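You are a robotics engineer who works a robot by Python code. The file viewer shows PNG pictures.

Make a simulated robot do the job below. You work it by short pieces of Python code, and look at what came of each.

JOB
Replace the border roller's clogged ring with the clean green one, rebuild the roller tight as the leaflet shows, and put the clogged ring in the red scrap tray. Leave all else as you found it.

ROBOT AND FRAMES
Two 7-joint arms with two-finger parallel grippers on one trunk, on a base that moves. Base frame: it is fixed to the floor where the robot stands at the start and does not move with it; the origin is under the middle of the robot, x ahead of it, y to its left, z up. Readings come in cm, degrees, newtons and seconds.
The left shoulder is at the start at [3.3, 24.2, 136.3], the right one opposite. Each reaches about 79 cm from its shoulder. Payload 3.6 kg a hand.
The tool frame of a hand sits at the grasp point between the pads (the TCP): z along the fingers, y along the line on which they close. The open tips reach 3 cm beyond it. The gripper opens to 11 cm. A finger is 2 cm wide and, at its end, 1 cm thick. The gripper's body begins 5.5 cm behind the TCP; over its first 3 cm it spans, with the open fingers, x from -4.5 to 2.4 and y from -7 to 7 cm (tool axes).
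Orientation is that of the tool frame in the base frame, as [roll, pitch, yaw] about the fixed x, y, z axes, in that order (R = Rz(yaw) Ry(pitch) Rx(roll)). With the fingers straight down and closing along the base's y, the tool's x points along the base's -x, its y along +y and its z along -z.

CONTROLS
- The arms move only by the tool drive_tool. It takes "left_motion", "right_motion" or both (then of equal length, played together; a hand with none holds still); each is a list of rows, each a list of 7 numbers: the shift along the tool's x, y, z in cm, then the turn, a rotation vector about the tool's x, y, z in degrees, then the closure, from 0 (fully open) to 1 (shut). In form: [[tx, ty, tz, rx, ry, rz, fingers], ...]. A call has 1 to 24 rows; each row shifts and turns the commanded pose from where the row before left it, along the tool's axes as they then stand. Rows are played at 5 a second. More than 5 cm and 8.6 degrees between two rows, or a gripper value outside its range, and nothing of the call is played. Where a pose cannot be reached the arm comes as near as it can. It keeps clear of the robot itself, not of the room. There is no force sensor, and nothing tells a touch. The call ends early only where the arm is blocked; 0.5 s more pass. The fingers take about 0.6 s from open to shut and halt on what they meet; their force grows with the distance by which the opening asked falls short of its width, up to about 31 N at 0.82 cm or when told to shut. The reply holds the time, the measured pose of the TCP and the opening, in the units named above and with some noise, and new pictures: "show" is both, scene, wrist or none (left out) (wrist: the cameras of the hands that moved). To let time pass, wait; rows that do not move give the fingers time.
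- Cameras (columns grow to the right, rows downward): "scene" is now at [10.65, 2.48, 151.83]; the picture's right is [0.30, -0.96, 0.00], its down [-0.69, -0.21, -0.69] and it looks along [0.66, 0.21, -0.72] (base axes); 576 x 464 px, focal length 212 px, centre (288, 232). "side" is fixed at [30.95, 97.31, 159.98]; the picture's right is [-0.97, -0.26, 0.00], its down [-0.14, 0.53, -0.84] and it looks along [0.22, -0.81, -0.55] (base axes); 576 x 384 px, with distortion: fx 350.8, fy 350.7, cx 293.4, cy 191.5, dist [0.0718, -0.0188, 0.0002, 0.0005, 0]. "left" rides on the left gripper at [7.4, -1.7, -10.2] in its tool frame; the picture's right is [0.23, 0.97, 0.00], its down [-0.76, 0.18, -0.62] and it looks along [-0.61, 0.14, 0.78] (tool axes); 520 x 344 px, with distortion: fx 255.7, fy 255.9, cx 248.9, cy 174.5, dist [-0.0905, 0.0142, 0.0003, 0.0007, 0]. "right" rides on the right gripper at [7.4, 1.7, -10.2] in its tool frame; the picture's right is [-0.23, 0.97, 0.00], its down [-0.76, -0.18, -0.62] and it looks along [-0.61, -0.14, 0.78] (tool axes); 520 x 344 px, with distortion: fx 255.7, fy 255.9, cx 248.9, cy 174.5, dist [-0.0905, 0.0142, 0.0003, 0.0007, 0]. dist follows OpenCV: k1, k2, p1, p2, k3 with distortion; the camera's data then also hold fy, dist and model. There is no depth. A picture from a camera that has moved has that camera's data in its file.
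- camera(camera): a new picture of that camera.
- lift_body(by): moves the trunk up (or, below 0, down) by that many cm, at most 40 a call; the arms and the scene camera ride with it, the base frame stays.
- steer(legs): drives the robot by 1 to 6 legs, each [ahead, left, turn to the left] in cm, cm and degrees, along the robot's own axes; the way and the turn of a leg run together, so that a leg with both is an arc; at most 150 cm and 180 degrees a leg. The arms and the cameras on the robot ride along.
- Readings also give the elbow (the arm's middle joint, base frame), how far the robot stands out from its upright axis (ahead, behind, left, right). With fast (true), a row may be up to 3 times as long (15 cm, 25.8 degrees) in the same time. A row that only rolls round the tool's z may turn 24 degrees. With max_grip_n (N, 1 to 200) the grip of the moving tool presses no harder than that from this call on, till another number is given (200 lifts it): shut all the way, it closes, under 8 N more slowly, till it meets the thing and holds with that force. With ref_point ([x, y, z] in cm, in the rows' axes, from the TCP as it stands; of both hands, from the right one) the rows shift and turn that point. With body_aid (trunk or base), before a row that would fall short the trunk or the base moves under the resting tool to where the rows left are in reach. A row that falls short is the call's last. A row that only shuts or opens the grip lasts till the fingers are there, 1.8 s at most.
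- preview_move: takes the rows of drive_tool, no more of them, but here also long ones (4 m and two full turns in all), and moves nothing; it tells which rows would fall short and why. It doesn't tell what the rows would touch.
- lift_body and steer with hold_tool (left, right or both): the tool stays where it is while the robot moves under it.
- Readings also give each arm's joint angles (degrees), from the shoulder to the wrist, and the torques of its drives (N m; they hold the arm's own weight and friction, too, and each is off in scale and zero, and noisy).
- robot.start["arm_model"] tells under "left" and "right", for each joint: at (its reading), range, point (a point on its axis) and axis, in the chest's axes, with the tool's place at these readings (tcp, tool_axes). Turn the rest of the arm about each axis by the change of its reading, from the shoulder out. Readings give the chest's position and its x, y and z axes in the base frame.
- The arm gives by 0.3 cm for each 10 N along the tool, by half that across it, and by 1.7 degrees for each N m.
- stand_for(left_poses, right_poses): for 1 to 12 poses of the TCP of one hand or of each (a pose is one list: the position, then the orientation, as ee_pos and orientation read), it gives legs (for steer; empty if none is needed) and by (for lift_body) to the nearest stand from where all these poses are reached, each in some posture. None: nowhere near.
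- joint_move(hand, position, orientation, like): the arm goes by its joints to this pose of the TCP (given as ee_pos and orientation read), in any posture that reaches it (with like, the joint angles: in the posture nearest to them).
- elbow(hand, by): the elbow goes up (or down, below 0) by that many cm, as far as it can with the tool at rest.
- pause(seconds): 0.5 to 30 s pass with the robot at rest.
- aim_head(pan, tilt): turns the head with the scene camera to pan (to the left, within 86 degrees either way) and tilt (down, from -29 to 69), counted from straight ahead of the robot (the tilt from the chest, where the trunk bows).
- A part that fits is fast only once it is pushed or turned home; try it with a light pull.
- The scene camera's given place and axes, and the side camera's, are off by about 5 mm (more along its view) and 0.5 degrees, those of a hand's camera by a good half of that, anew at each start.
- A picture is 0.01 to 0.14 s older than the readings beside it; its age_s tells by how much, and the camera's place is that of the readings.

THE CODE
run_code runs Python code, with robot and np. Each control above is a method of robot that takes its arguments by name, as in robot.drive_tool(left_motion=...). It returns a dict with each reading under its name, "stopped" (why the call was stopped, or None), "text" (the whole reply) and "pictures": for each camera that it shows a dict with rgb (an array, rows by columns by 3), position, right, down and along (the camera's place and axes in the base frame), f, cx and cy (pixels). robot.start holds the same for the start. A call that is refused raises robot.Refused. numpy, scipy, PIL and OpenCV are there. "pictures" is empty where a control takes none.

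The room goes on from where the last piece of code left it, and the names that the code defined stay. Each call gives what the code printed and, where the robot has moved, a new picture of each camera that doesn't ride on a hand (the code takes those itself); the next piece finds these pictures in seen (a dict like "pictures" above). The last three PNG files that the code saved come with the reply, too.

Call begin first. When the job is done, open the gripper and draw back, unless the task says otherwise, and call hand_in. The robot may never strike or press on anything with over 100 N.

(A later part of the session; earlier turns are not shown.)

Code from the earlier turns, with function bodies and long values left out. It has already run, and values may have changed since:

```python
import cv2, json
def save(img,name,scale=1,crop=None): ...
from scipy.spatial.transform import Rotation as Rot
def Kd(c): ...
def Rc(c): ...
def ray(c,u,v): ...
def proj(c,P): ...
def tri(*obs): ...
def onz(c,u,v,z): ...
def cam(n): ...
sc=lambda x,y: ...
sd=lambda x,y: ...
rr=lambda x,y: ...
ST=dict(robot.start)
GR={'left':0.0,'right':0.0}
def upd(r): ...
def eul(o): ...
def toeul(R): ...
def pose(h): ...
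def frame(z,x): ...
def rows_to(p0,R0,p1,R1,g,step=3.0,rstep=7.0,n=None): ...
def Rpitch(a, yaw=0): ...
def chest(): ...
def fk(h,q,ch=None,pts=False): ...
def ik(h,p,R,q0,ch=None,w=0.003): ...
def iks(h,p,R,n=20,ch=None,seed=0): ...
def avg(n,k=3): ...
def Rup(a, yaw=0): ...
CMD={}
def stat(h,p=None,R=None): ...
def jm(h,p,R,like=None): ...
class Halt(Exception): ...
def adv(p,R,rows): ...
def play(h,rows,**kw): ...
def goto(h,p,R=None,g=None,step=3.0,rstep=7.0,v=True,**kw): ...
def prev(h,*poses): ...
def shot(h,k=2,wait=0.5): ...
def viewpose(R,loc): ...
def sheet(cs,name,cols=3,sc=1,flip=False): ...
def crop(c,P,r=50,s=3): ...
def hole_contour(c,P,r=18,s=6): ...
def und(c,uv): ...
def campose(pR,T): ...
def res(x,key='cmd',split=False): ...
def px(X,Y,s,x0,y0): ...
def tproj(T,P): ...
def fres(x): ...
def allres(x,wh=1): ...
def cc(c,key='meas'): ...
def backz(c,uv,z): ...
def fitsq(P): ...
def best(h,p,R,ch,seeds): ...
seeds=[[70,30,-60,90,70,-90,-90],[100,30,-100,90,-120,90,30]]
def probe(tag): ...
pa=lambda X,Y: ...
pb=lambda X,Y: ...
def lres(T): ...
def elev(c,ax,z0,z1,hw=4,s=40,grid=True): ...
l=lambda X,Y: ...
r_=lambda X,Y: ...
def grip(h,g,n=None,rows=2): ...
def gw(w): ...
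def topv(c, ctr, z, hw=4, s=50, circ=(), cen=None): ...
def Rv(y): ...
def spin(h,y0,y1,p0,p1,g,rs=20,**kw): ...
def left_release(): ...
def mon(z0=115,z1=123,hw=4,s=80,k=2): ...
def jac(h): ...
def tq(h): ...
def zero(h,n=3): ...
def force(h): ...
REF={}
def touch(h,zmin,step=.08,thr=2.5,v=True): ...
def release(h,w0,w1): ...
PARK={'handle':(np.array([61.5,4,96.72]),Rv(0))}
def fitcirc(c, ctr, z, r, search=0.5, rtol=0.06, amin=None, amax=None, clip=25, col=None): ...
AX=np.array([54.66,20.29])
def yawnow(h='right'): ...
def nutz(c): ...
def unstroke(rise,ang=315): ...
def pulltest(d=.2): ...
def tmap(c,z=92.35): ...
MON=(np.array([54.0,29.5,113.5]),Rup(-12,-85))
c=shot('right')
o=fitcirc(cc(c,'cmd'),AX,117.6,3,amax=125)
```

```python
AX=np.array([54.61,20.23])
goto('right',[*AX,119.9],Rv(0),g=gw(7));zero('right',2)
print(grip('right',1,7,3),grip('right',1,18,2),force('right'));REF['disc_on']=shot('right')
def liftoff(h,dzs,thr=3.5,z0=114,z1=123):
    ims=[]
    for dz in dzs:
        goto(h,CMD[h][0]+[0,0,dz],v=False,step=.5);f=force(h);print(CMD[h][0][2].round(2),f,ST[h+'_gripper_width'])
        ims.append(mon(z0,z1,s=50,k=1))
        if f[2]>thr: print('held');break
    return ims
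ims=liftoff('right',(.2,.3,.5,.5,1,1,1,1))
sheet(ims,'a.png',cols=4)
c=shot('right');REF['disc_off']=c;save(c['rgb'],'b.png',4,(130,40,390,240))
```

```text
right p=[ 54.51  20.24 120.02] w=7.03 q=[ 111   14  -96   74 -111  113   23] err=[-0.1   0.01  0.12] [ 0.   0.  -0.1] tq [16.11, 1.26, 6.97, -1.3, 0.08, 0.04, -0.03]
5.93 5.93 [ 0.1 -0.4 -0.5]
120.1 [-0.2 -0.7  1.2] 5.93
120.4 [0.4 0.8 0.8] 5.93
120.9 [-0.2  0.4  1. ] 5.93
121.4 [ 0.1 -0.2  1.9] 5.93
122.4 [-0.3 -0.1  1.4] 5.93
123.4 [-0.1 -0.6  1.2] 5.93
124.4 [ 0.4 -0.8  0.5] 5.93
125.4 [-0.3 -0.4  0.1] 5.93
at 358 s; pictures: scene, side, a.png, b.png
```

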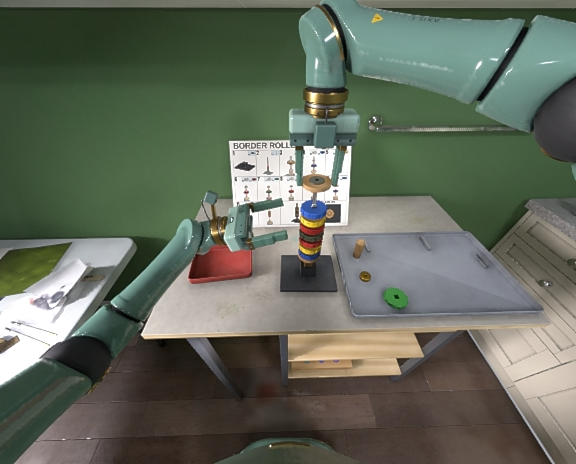

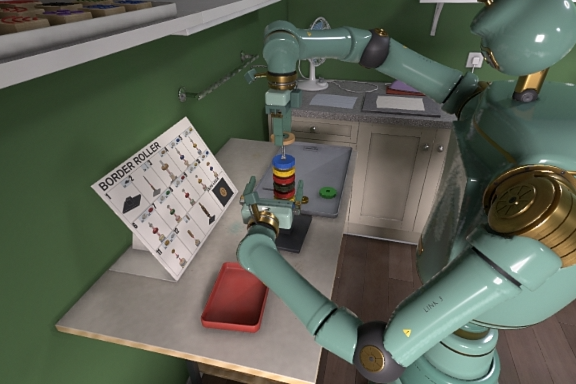

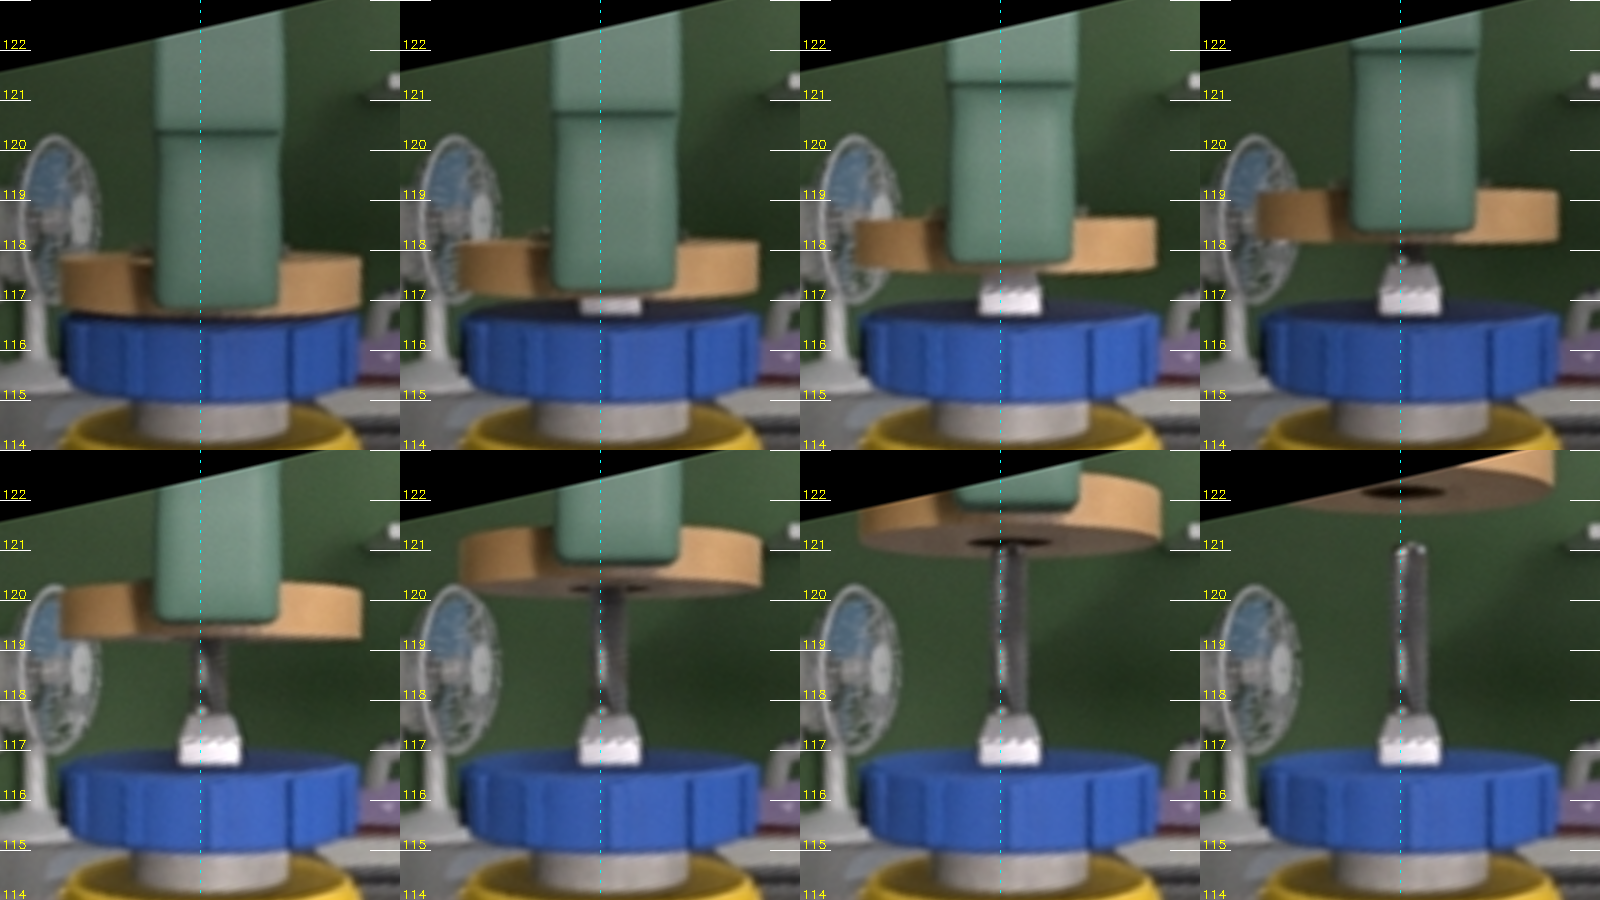

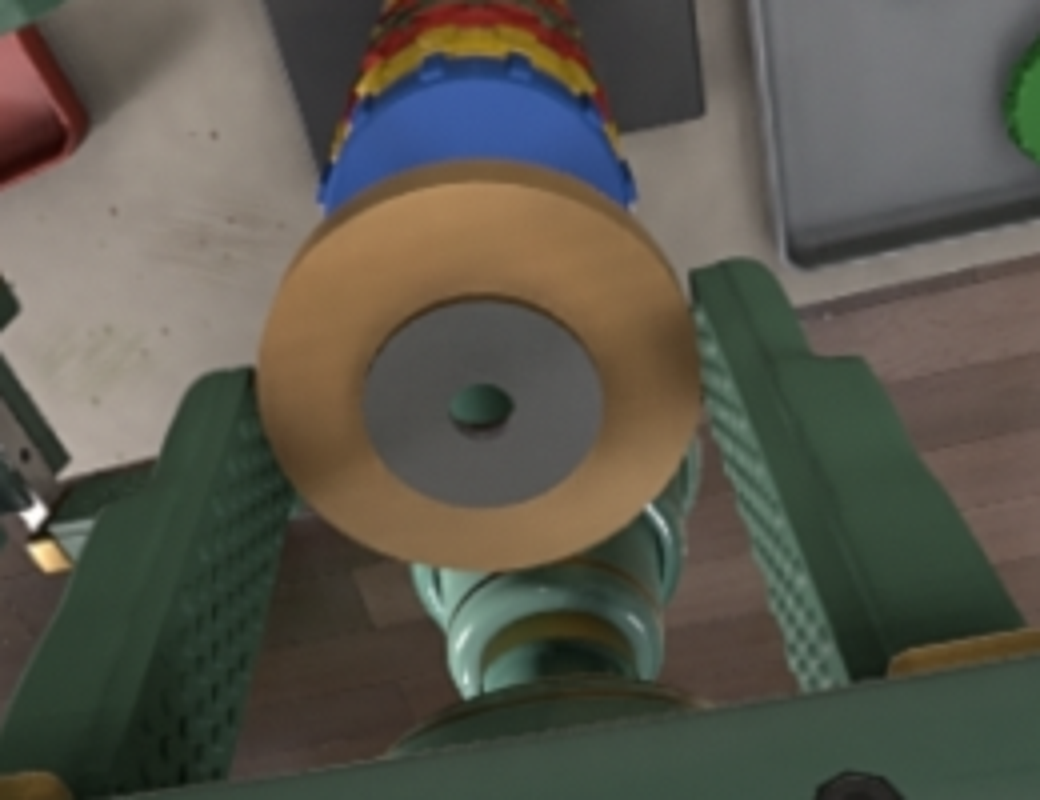

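```python
def smooth(h,p,R=None,vmax=2.0,v=False):
    p0,R0_=CMD[h];p=np.array(p,float);R=R0_ if R is None else R
    rv=Rot.from_matrix(R0_.T@R).as_rotvec();L=max(np.linalg.norm(p-p0)/vmax,np.degrees(np.linalg.norm(rv))/5)
    n=int(min(24,max(3,np.ceil(L*1.57))));t=(1-np.cos(np.linspace(0,np.pi,n+1)))/2;rows=[];Rk=R0_
    for d in np.diff(t):
        rows.append([*(Rk.T@(p-p0)*d),*np.degrees(rv*d),GR[h]]);Rk=Rk@Rot.from_rotvec(rv*d).as_matrix()
    play(h,rows)
    if v: stat(h)
prev('right',([52,0,124],Rv(0)),([52.5,-27.5,110],Rv(0)),([52.5,-27.5,95.6],Rv(0)))
smooth('right',[*AX,126.5]);smooth('right',[53,0,124]);smooth('right',[52.5,-27.5,106]);smooth('right',[52.5,-27.5,96.05],v=True)
print(touch('right',95.2));stat('right')
c=shot('right');save(c['rgb'],'a.png',2)
```

```text
every row is in reach
right p=[ 52.4  -27.48  96.01] w=5.93 q=[  87   60 -107   60 -105   81  -24] err=[-0.1   0.02 -0.04] [ 0.1  0.  -0. ] tq [12.39, 1.4, 5.43, -0.63, 0.08, -0.03, -0.03]
[(95.97, [0.3, 0.1, -1.2]), (95.89, [0.2, 0.0, -1.5]), (95.81, [-0.3, -0.2, -0.1]), (95.73, [0.3, -0.5, -1.6]), (95.65, [0.2, -0.2, -1.2]), (95.57, [1.6, -0.0, -2.0]), (95.49, [0.5, -0.7, -0.5]), (95.41, [-0.1, 2.2, -2.2]), (95.33, [-0.2, 0.3, -4.7])]
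True
right p=[ 52.32 -27.42  95.47] w=5.93 q=[  86   60 -106   60 -104   80  -24] err=[-0.18  0.08  0.14] [-0.1 -0.1 -0.1] tq [10.79, 1.35, 4.33, -0.12, 0.16, 0.0, 0.02]
at 377 s; pictures: scene, side, a.png
```

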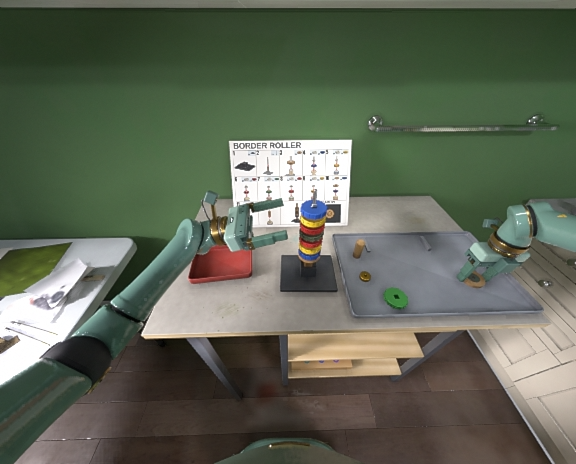

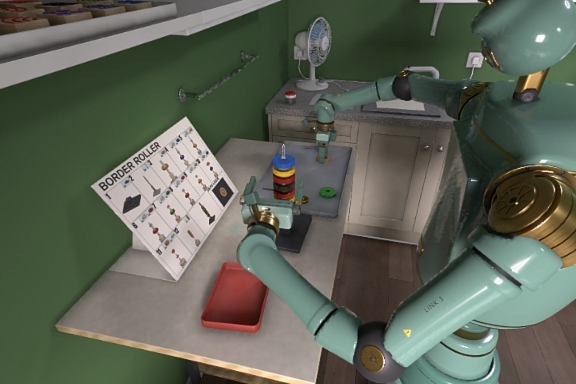

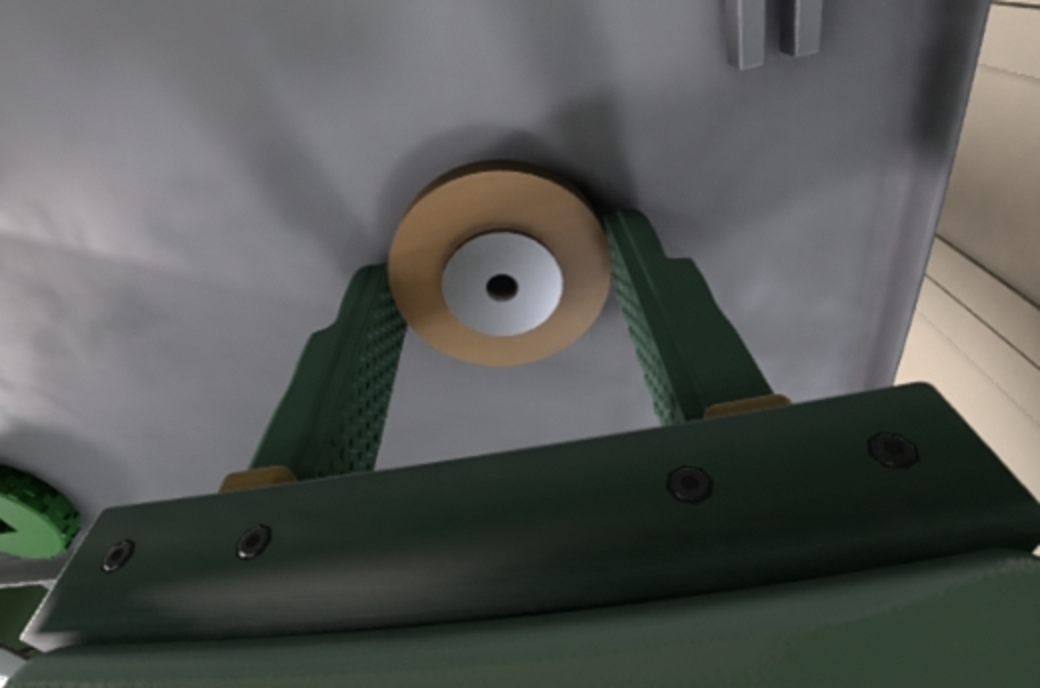

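```python
goto('right',[52.5,-27.5,95.48],v=False);release('right',5.95,7.5)
PARK['disc']=(np.array([52.5,-27.5,95.52]),Rv(0));REF['disc_park']=shot('right')
goto('right',[52.5,-27.5,104],step=2,v=False);goto('right',[52,-2,124],g=gw(8),v=False);goto('right',[*AX,126],v=False)
goto('right',[*AX,121],step=1.5,v=False);goto('right',[*AX,118.45],step=1)
c=shot('right');o=fitcirc(cc(c,'cmd'),AX,116.65,2.88,amax=125);print(o)
save(mon(110,123,hw=5,s=60),'a.png');save(topv(cc(c,'cmd'),AX,116.65,circ=(o[1],),cen=o[0],hw=5,s=80),'b.png')
```

```text
right p=[ 54.48  20.44 118.44] w=8.04 q=[ 110   14  -97   75 -111  112   24] err=[-0.13  0.21 -0.01] [-0.1  0.  -0.1] tq [15.63, 0.75, 6.9, -0.97, 0.07, -0.07, 0.0]
(array([54.77223904, 20.09887005]), np.float64(2.859009184946066), np.float64(3.5797391409762827))
at 389 s; pictures: scene, side, a.png, b.png
```

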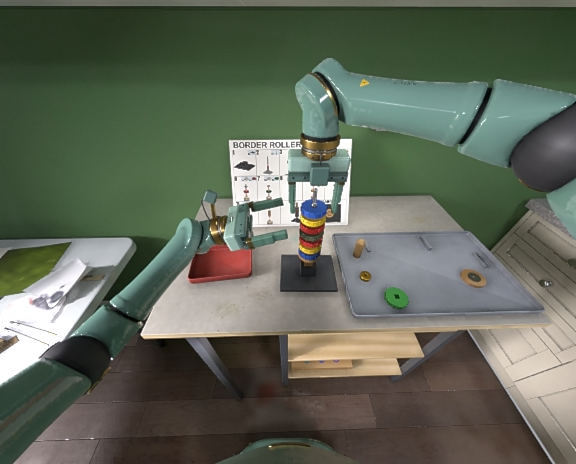

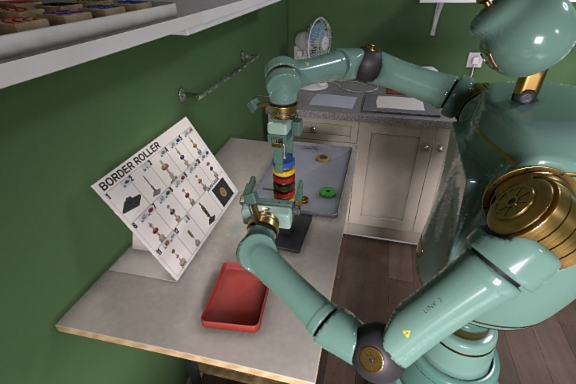

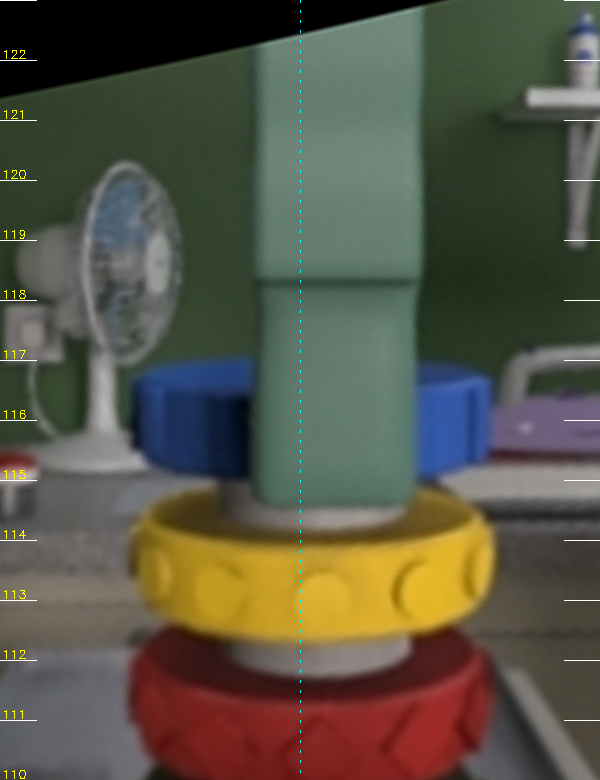

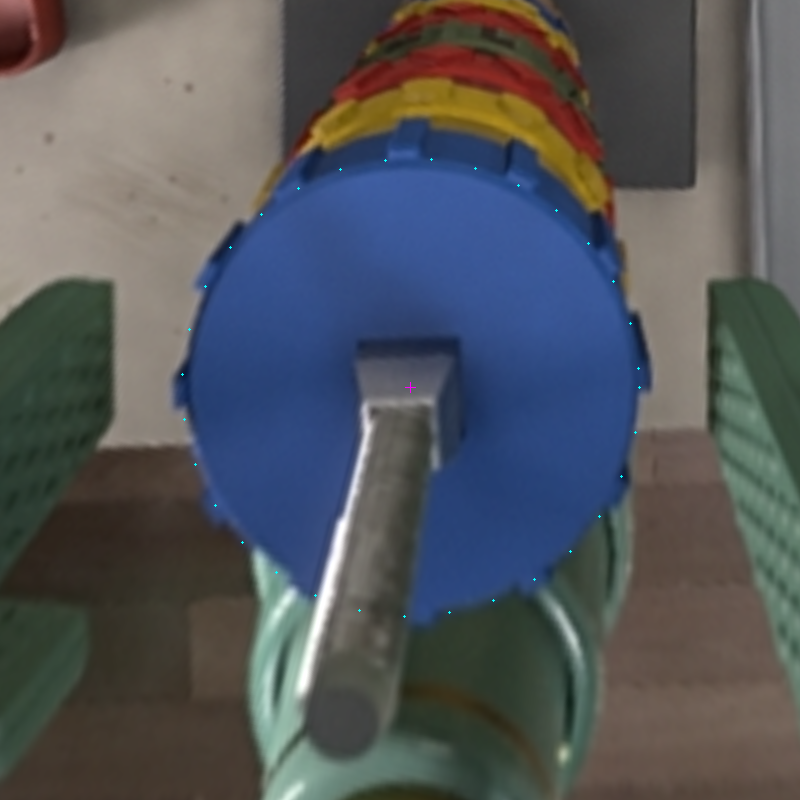

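```python
def centre(z,r,off=(0,0),n=4,tol=.05,amax=125,**kw):
    # move the hand so that the circle lies at 'off' (base xy) from the commanded TCP
    for i in range(n):
        c=shot('right',1);p=CMD['right'][0];o=fitcirc(cc(c,'cmd'),p[:2]+off,z,r,amax=amax,**kw);e=o[0]-(p[:2]+off)
        print(' centre err',e.round(3),'r',round(o[1],3))
        if np.linalg.norm(e)<tol or i==n-1: break
        goto('right',p+np.r_[e*.7,0],v=False)
    return c,o
c,o=centre(116.65,2.82);print(CMD['right'][0])
grip('right',gw(7));zero('right',2)
print(grip('right',1,7,3),grip('right',1,18,2),force('right'));REF['blue_on']=shot('right')
ims=liftoff('right',(.2,.3,.5,.5,.5,1,1,1.5,1.5))
sheet(ims[::2],'a.png',cols=5,sc=.8)
c=shot('right');REF['blue_off']=c;save(c['rgb'],'b.png',4,(130,40,390,240))
k=cc(c,'cmd');zt=116.65+7;print(fitcirc(k,CMD['right'][0][:2],zt,2.82,amax=125),CMD['right'][0])
save(topv(k,CMD['right'][0][:2],zt,s=80,circ=(2.82,)),'c.png')
```

```text
centre err [ 0.164 -0.126] r 2.855
 centre err [-0.047  0.005] r 2.875
[ 54.72492711  20.14209517 118.45      ]
5.88 5.86 [-0.1  0.5  0.7]
118.65 [-0.2  0.4  0.7] 5.86
118.95 [-0.3  0.7  1. ] 5.86
119.45 [-0.4 -0.8  1.2] 5.86
119.95 [-0.6  0.8  0.3] 5.86
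120.45 [-0.3 -0.2  0. ] 5.86
121.45 [-0.2  0.5 -0.5] 5.86
122.45 [-0.  -0.3 -0.3] 5.86
123.95 [-0.2 -0.1 -0.1] 5.86
125.45 [ 0.2 -0.9 -0.6] 5.86
(array([54.63797  , 20.1769445]), np.float64(2.816279983865626), np.float64(3.344206717132495)) [ 54.72492711  20.14209517 125.45      ]
at 401 s; pictures: scene, side, a.png, b.png, c.png
```

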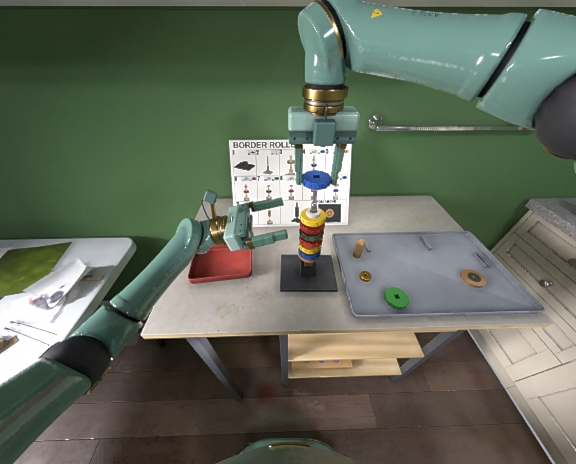

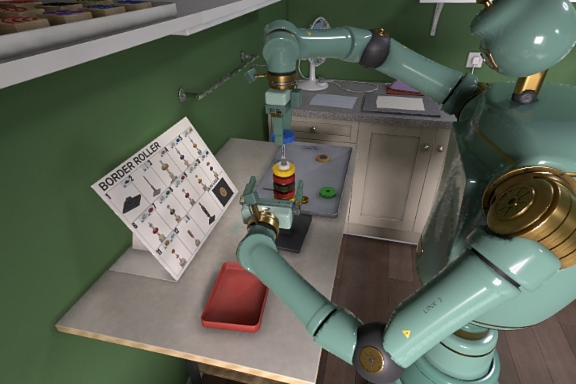

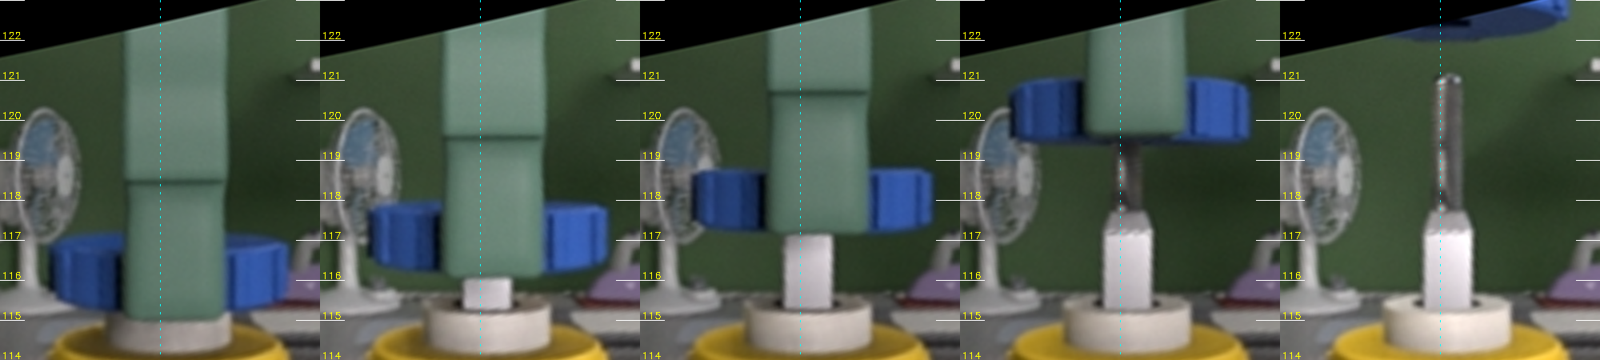

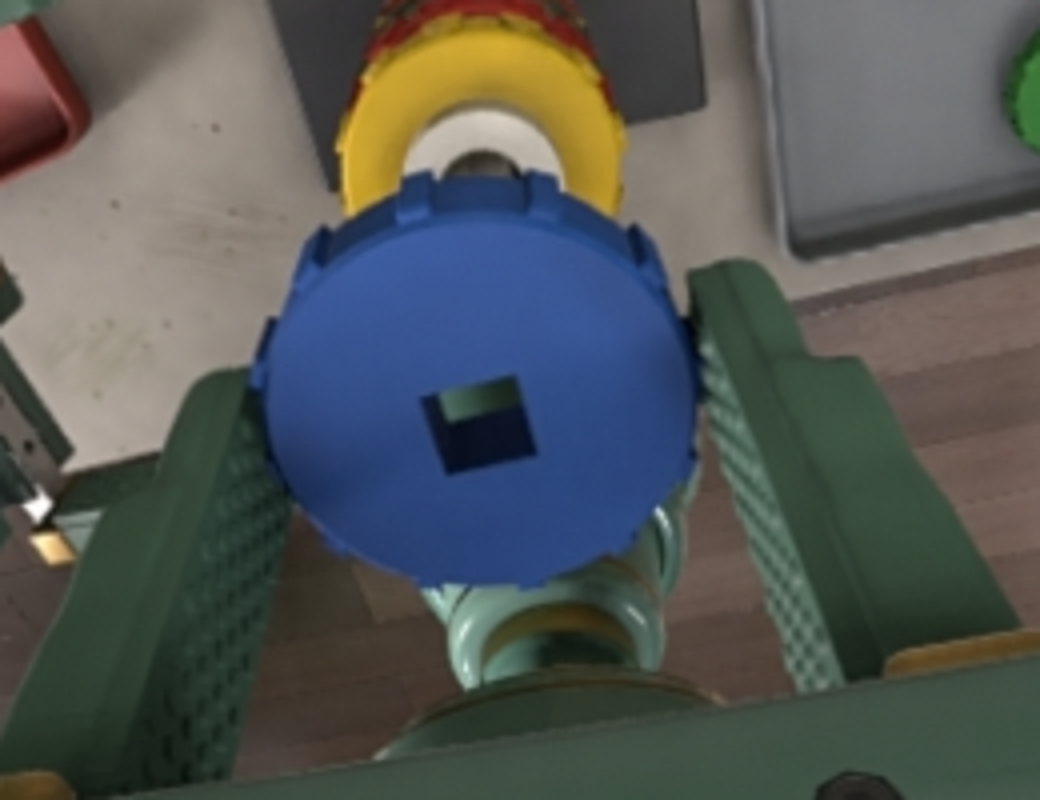

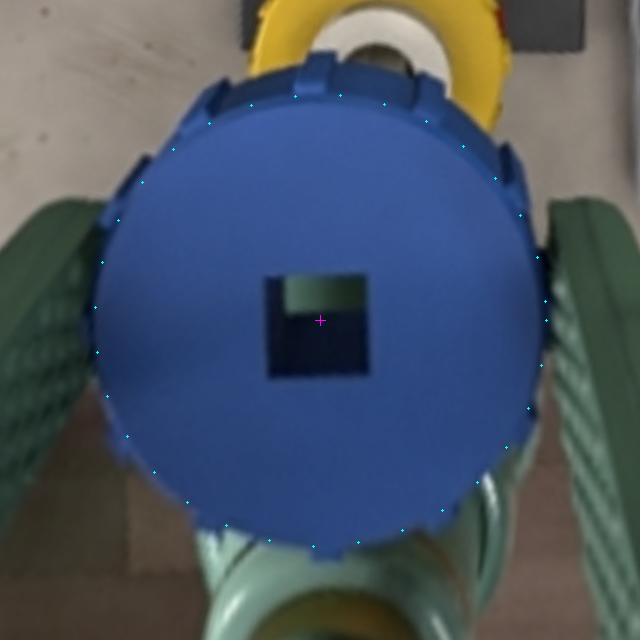

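```python
smooth('right',[*AX,126.5]);smooth('right',[52,0,124],vmax=3);smooth('right',[46.8,-21,106],vmax=3);smooth('right',[46.8,-21,95.9],v=True)
print(touch('right',95.1));z=CMD['right'][0][2]+.13
goto('right',[46.8,-21,z],v=False);release('right',5.9,7.5)
PARK['blue']=(np.array([46.8,-21,z+.03]),Rv(0));REF['blue_park']=shot('right')
goto('right',[46.8,-21,104],step=2,v=False);goto('right',[48,-12,116],v=False)
save(REF['blue_park']['rgb'],'a.png',2)
ch=chest();print(ch[0])
for dz in(0,-8):
    c2=(ch[0]+[0,0,dz],ch[1])
    for nm,p,R in[('t112',[53,20.2,113],Rup(40,0)),('t127',[53,20.2,126],Rup(40,0)),('green',[44.3,-2.7,95],Rup(40,0)),('red',[54.4,-7,95],Rup(40,0)),('yel',[54.4,-17,95],Rup(40,0)),('sp',[46,-11,95],Rup(40,0)),('scrap',[57,43,97],Rup(45,40))]:
        print(dz,nm,best('right',np.array(p,float),R,c2,seeds[:1]))
```

```text
right p=[ 46.52 -20.83  96.04] w=5.86 q=[  92   71 -111   90 -113   79   -3] err=[-0.28  0.17  0.14] [-0.  -0.2 -0.2] tq [10.64, 0.25, 6.46, 0.93, 0.01, 0.0, 0.04]
[(95.82, [0.3, -0.3, -0.6]), (95.74, [0.1, 0.1, 0.8]), (95.66, [0.5, -0.2, -0.6]), (95.58, [-0.0, -0.6, 0.2]), (95.5, [-0.4, -0.3, 0.0]), (95.42, [0.3, -0.2, 0.7]), (95.34, [-1.0, -0.3, 1.7]), (95.26, [-0.4, -0.3, -2.4]), (95.18, [1.1, 0.4, -8.3])]
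True
[  5.85  25.68 127.98]
0 t112 [(np.float64(0.0), 26, [92, 24, -92, 118, 73, -112, -50])]
0 t127 [(np.float64(0.0), 29, [113, 24, -90, 115, 94, -109, -54])]
0 green [(np.float64(0.0), 13, [24, 66, -59, 131, 18, -72, -81])]
0 red [(np.float64(0.0), 33, [44, 63, -68, 110, 27, -56, -94])]
0 yel [(np.float64(0.0), 42, [48, 74, -73, 102, 28, -34, -103])]
0 sp [(np.float64(0.0), 20, [24, 78, -58, 123, 15, -51, -85])]
0 scrap [(np.float64(0.0), 16, [70, -7, -90, 65, 50, -55, -118])]
-8 t112 [(np.float64(0.0), 26, [107, 24, -92, 117, 87, -110, -51])]
-8 t127 [(np.float64(0.0), 36, [122, 23, -86, 107, 105, -111, -61])]
-8 green [(np.float64(0.0), 3, [35, 72, -58, 141, 35, -81, -81])]
-8 red [(np.float64(0.0), 24, [52, 68, -66, 119, 43, -64, -97])]
-8 yel [(np.float64(0.0), 33, [36, 78, -48, 110, 49, -46, -118])]
-8 sp [(np.float64(0.0), 11, [27, 86, -50, 133, 33, -55, -90])]
-8 scrap [(np.float64(0.0), 18, [79, -5, -88, 73, 60, -64, -115])]
at 421 s; pictures: scene, side, a.png
```

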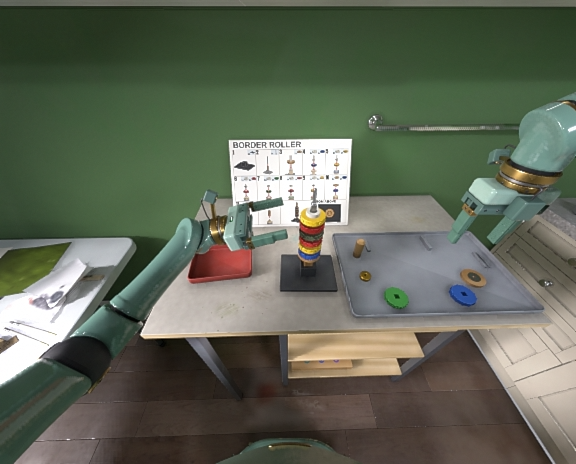

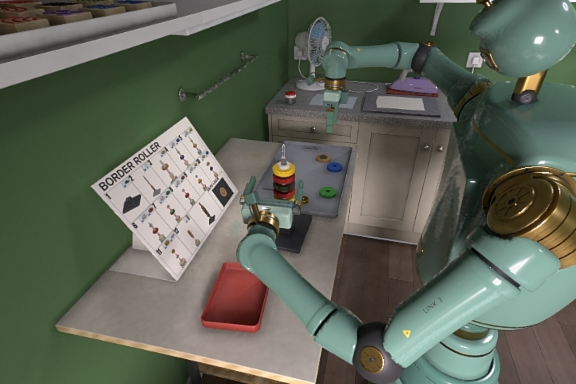

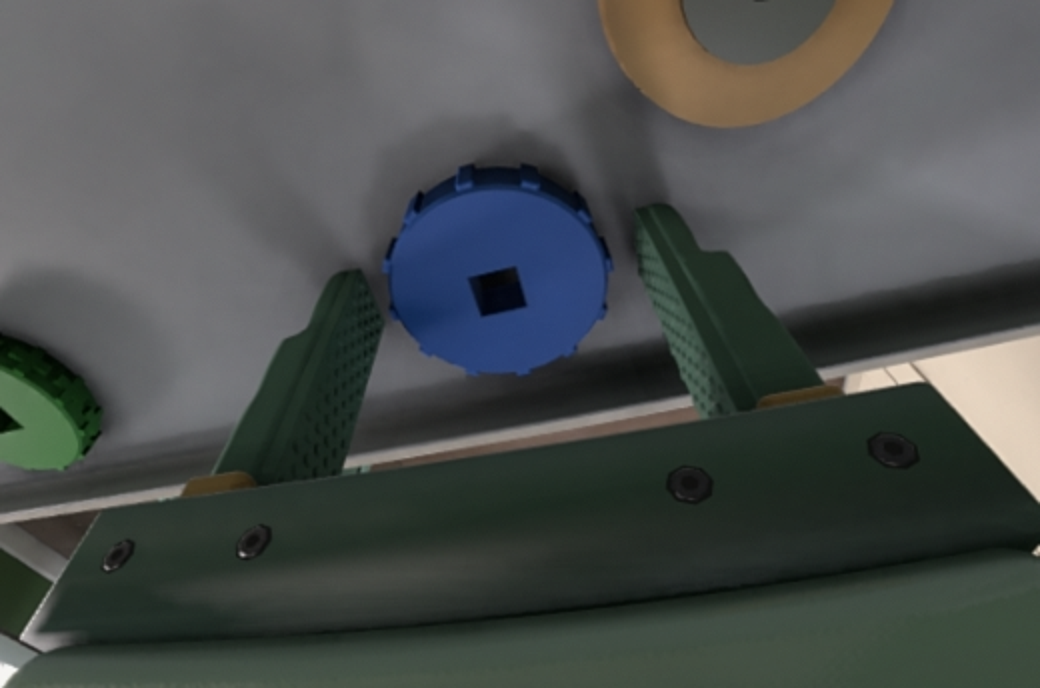

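```python
MON=(np.array([55.5,33.5,113.0]),Rup(-12,-90))
goto('left',*MON)
RT=Rup(40,0)
goto('right',[47,-15,121],Rv(0),v=False)
q,e=ik('right',np.array([50,-13,121.]),RT,np.array([80,60,-70,115,75,-65,-95.]));print(q.round(),e)
jm('right',[50,-13,121],RT,q)
UC,WC=1.64,2.63   # lowest pad corner: ahead of and below the TCP
def tp(xy,zc,R=None):
    R=RT if R is None else R
    return np.r_[xy,zc]-R@np.array([-.956,0,2.945])
prev('right',([46,10,122],RT),(tp(AX-[7,0],116),RT),(tp(AX,113),RT),(tp(AX,123),RT),(tp([56,-17],110),RT),(tp([56,-17],92.5),RT))
goto('right',[46,10,122],v=False);goto('right',tp(AX-[7,0],117.5),RT)
c=shot('right');save(c['rgb'],'a.png',2)
save(mon(105,123,hw=8,s=50),'b.png')
```

```text
left p=[ 55.81  33.62 113.  ] w=10.97 q=[ 42  20 -26  73 155 -84 122] err=[0.31 0.12 0.  ] [ 0.   0.2 -0.1] tq [15.86, 3.53, 2.58, 4.84, 0.6, 0.43, 0.13]
[  83.   87.  -68.  128.   81.  -73. -112.] 0.0012323824917929425
right p=[ 49.93 -13.07 121.08] w=7.45 q=[  92   88  -76  128   82  -73 -112] err=[-0.07 -0.07  0.08] [ 0.1 -0.2  0.1] tq [6.2, 0.7, 7.05, -0.64, -0.29, 0.31, -0.08]
every row is in reach
right p=[ 45.92  20.29 119.98] w=7.45 q=[ 107   23  -92  131   96 -124  -32] err=[-0.05  0.06 -0.15] [ 0.1 -0.2 -0.2] tq [11.85, -0.2, 6.81, -0.46, -0.54, -0.48, -0.06]
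at 431 s; pictures: scene, side, a.png, b.png
```

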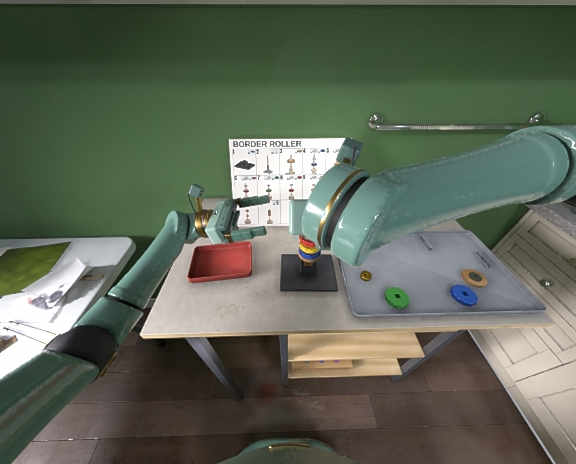

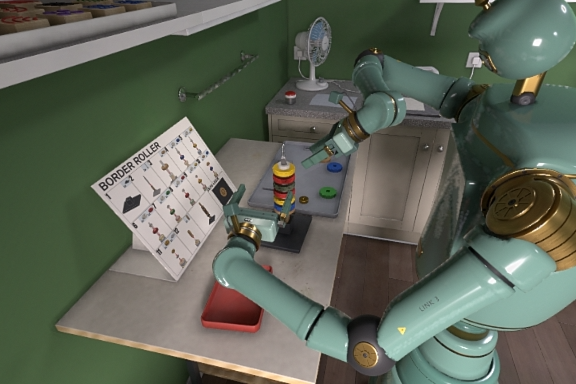

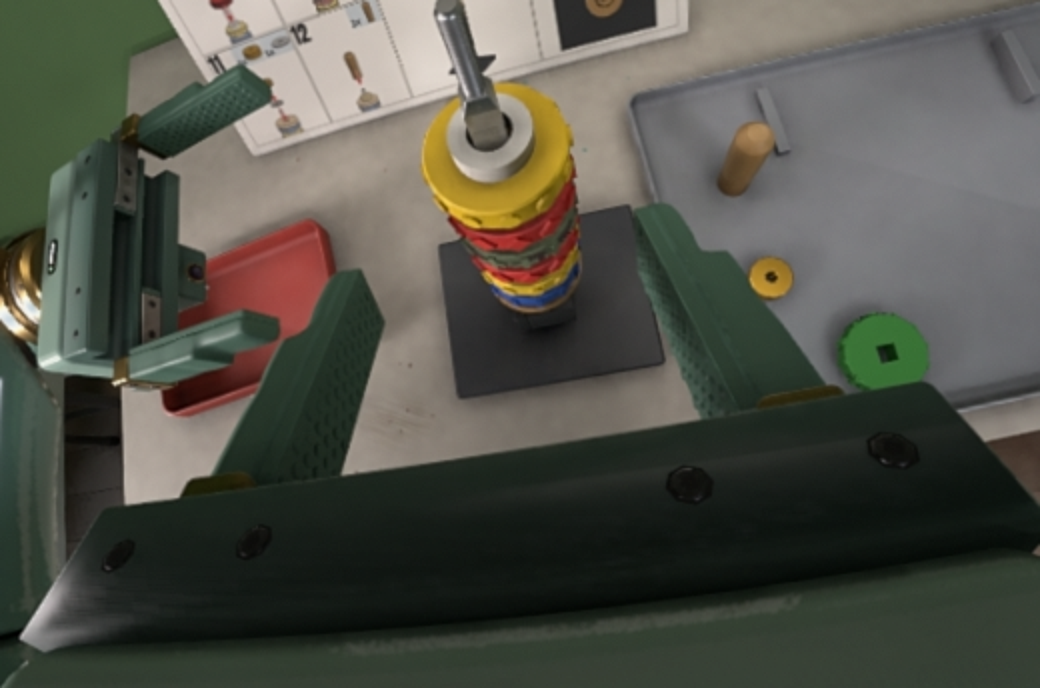

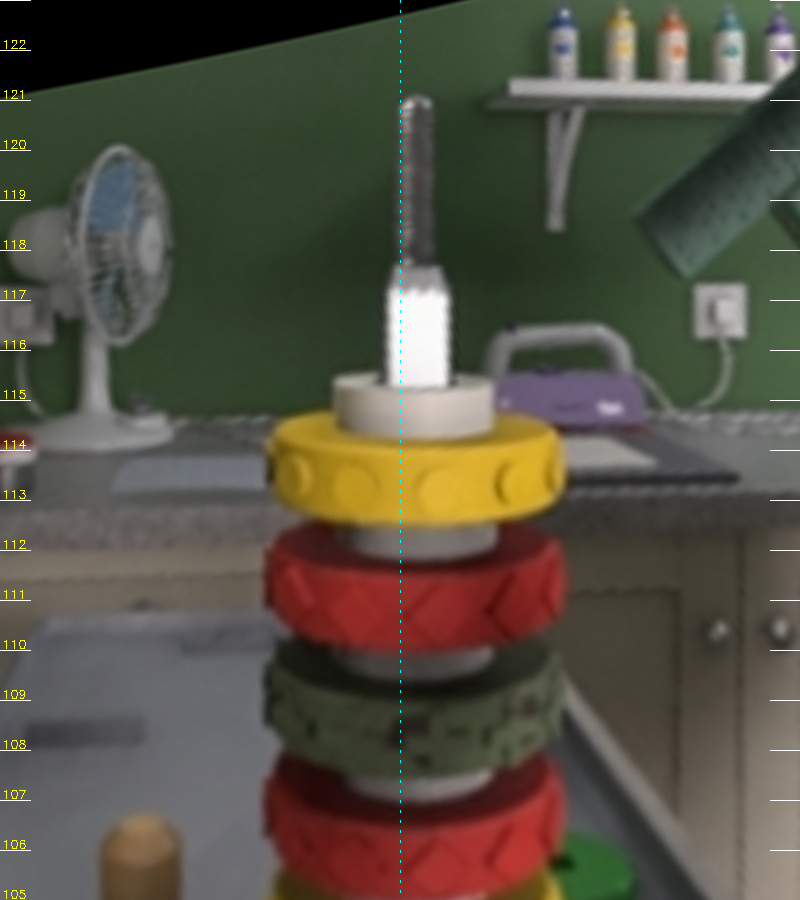

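```python
OFF=(RT@np.array([-.956,0,2.945]))[:2];print(OFF)
goto('right',tp(AX-[6,0],113.02),RT,g=gw(8),v=False);goto('right',tp(AX,113.02),RT,step=1.5)
c,o=centre(114.25,2.8,OFF,amax=140)
k=cc(c,'cmd');print(fitcirc(k,o[0],115.25,1.6,amax=150))
save(topv(k,o[0],114.25,circ=(o[1],),hw=5,s=70),'a.png');save(mon(107,123,hw=7,s=55),'b.png');save(c['rgb'],'c.png',2)
```

```text
[1.64149593 0.        ]
right p=[ 53.06  20.31 115.67] w=7.96 q=[  96   24  -92  118   77 -112  -50] err=[0.09 0.08 0.02] [ 0.1  0.1 -0.1] tq [12.88, 0.16, 6.72, 0.79, -0.68, -0.5, 0.01]
 centre err [ 0.001 -0.003] r 2.814
(array([54.56567052, 20.19199401]), np.float64(1.6184716561118309), np.float64(4.527532831352964))
at 434 s; pictures: scene, side, a.png, b.png, c.png
```

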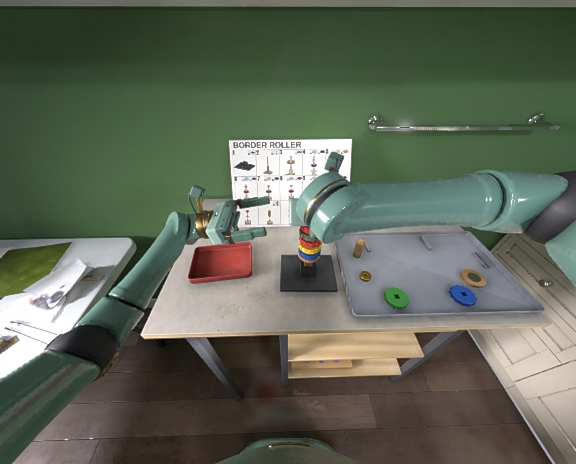

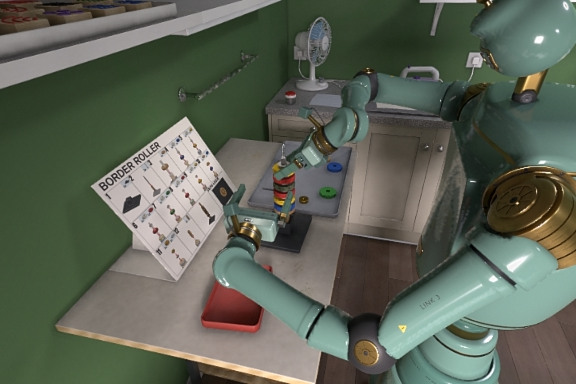

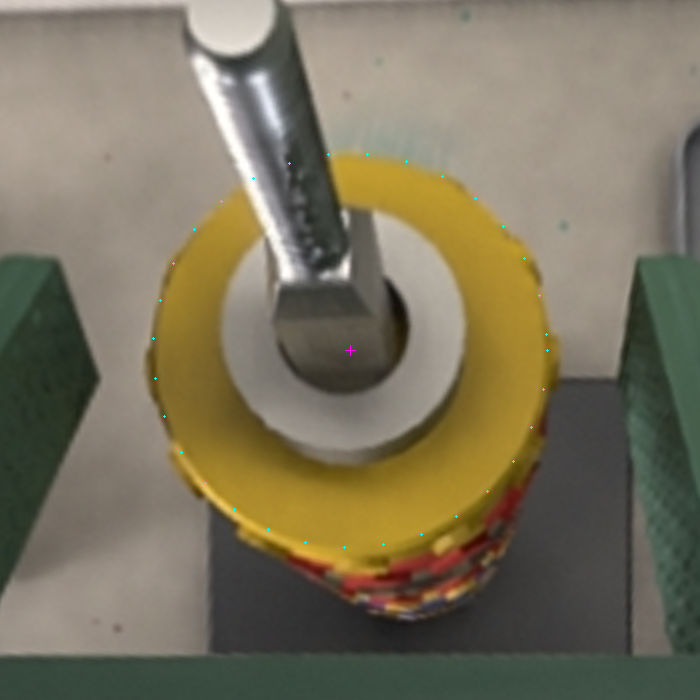

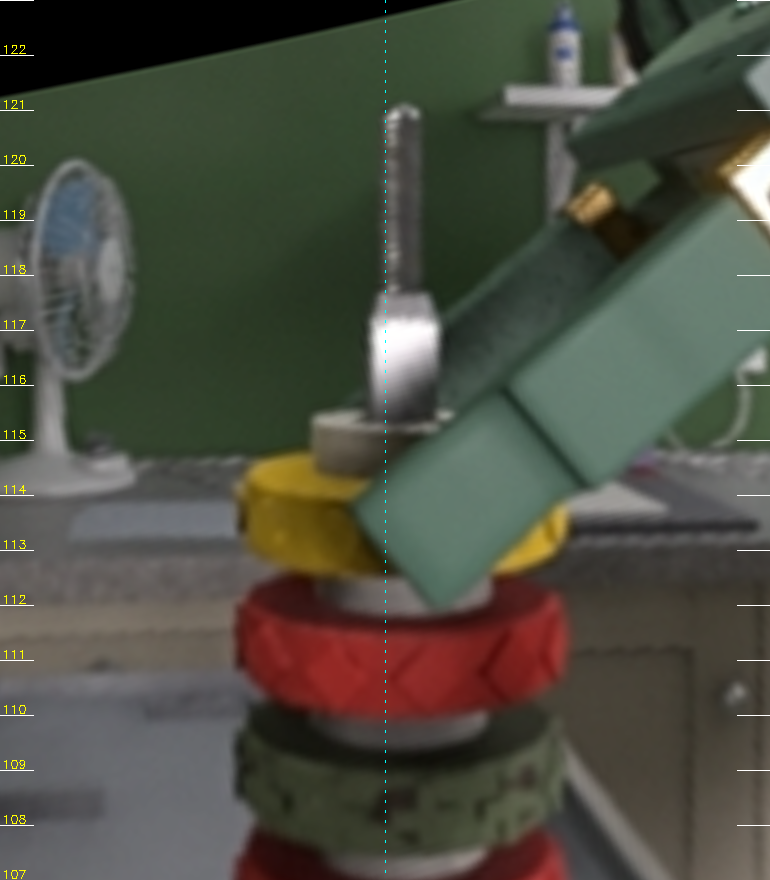

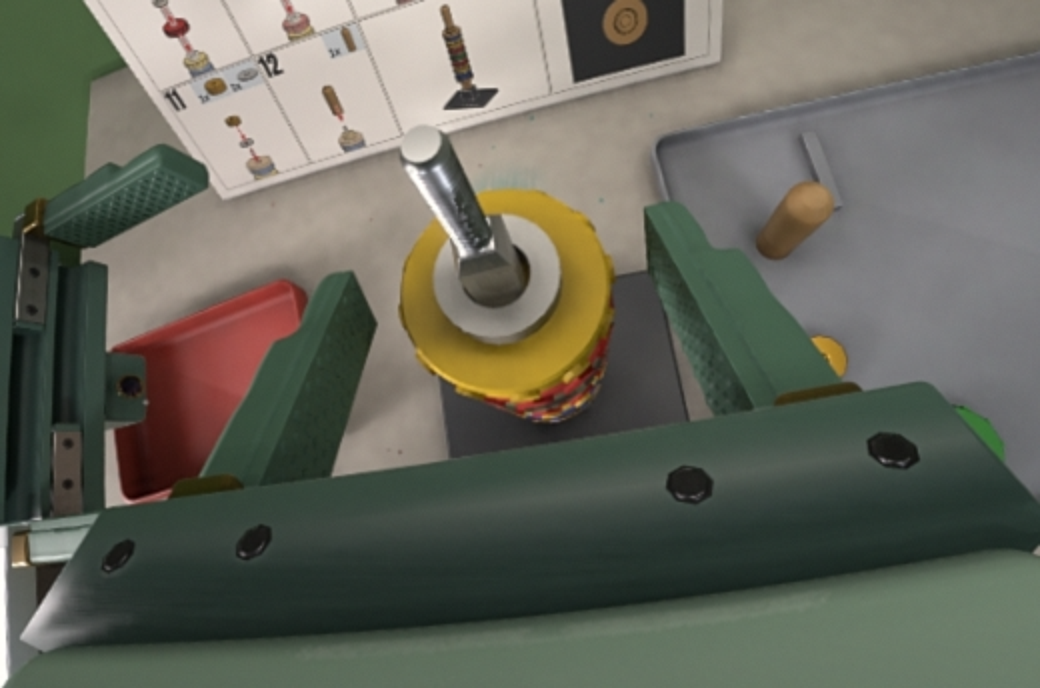

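```python
grip('right',gw(7));zero('right',2)
print(grip('right',1,7,3),grip('right',1,18,2),force('right'));REF['yel_on']=shot('right');Z0=CMD['right'][0][2]
ims=liftoff('right',(.2,.3,.5,.5,.5,1,1,1,1,1,1,1.5),z0=110)
sheet(ims[1::2],'a.png',cols=6,sc=.7)
c=shot('right');REF['yel_off']=c;save(c['rgb'],'b.png',4,(130,40,390,240))
```

```text
5.93 5.82 [-1.1  0.3  0.4]
115.85 [0.2 0.9 0.7] 5.82
116.15 [0.5 0.1 0.6] 5.82
116.65 [ 0.6  1.5 -0.6] 5.82
117.15 [0.6 0.6 0.6] 5.82
117.65 [0.6 0.2 0.1] 5.82
118.65 [0.8 0.7 0.1] 5.82
119.65 [ 0.8 -0.4  0. ] 5.82
120.65 [-0.3 -0.8  1. ] 5.82
121.65 [0.3 0.2 0.8] 5.82
122.65 [1.4 0.6 0.3] 5.82
123.65 [ 1.4  0.2 -0.2] 5.82
125.15 [1.5 0.3 0.8] 5.82
at 447 s; pictures: scene, side, a.png, b.png
```

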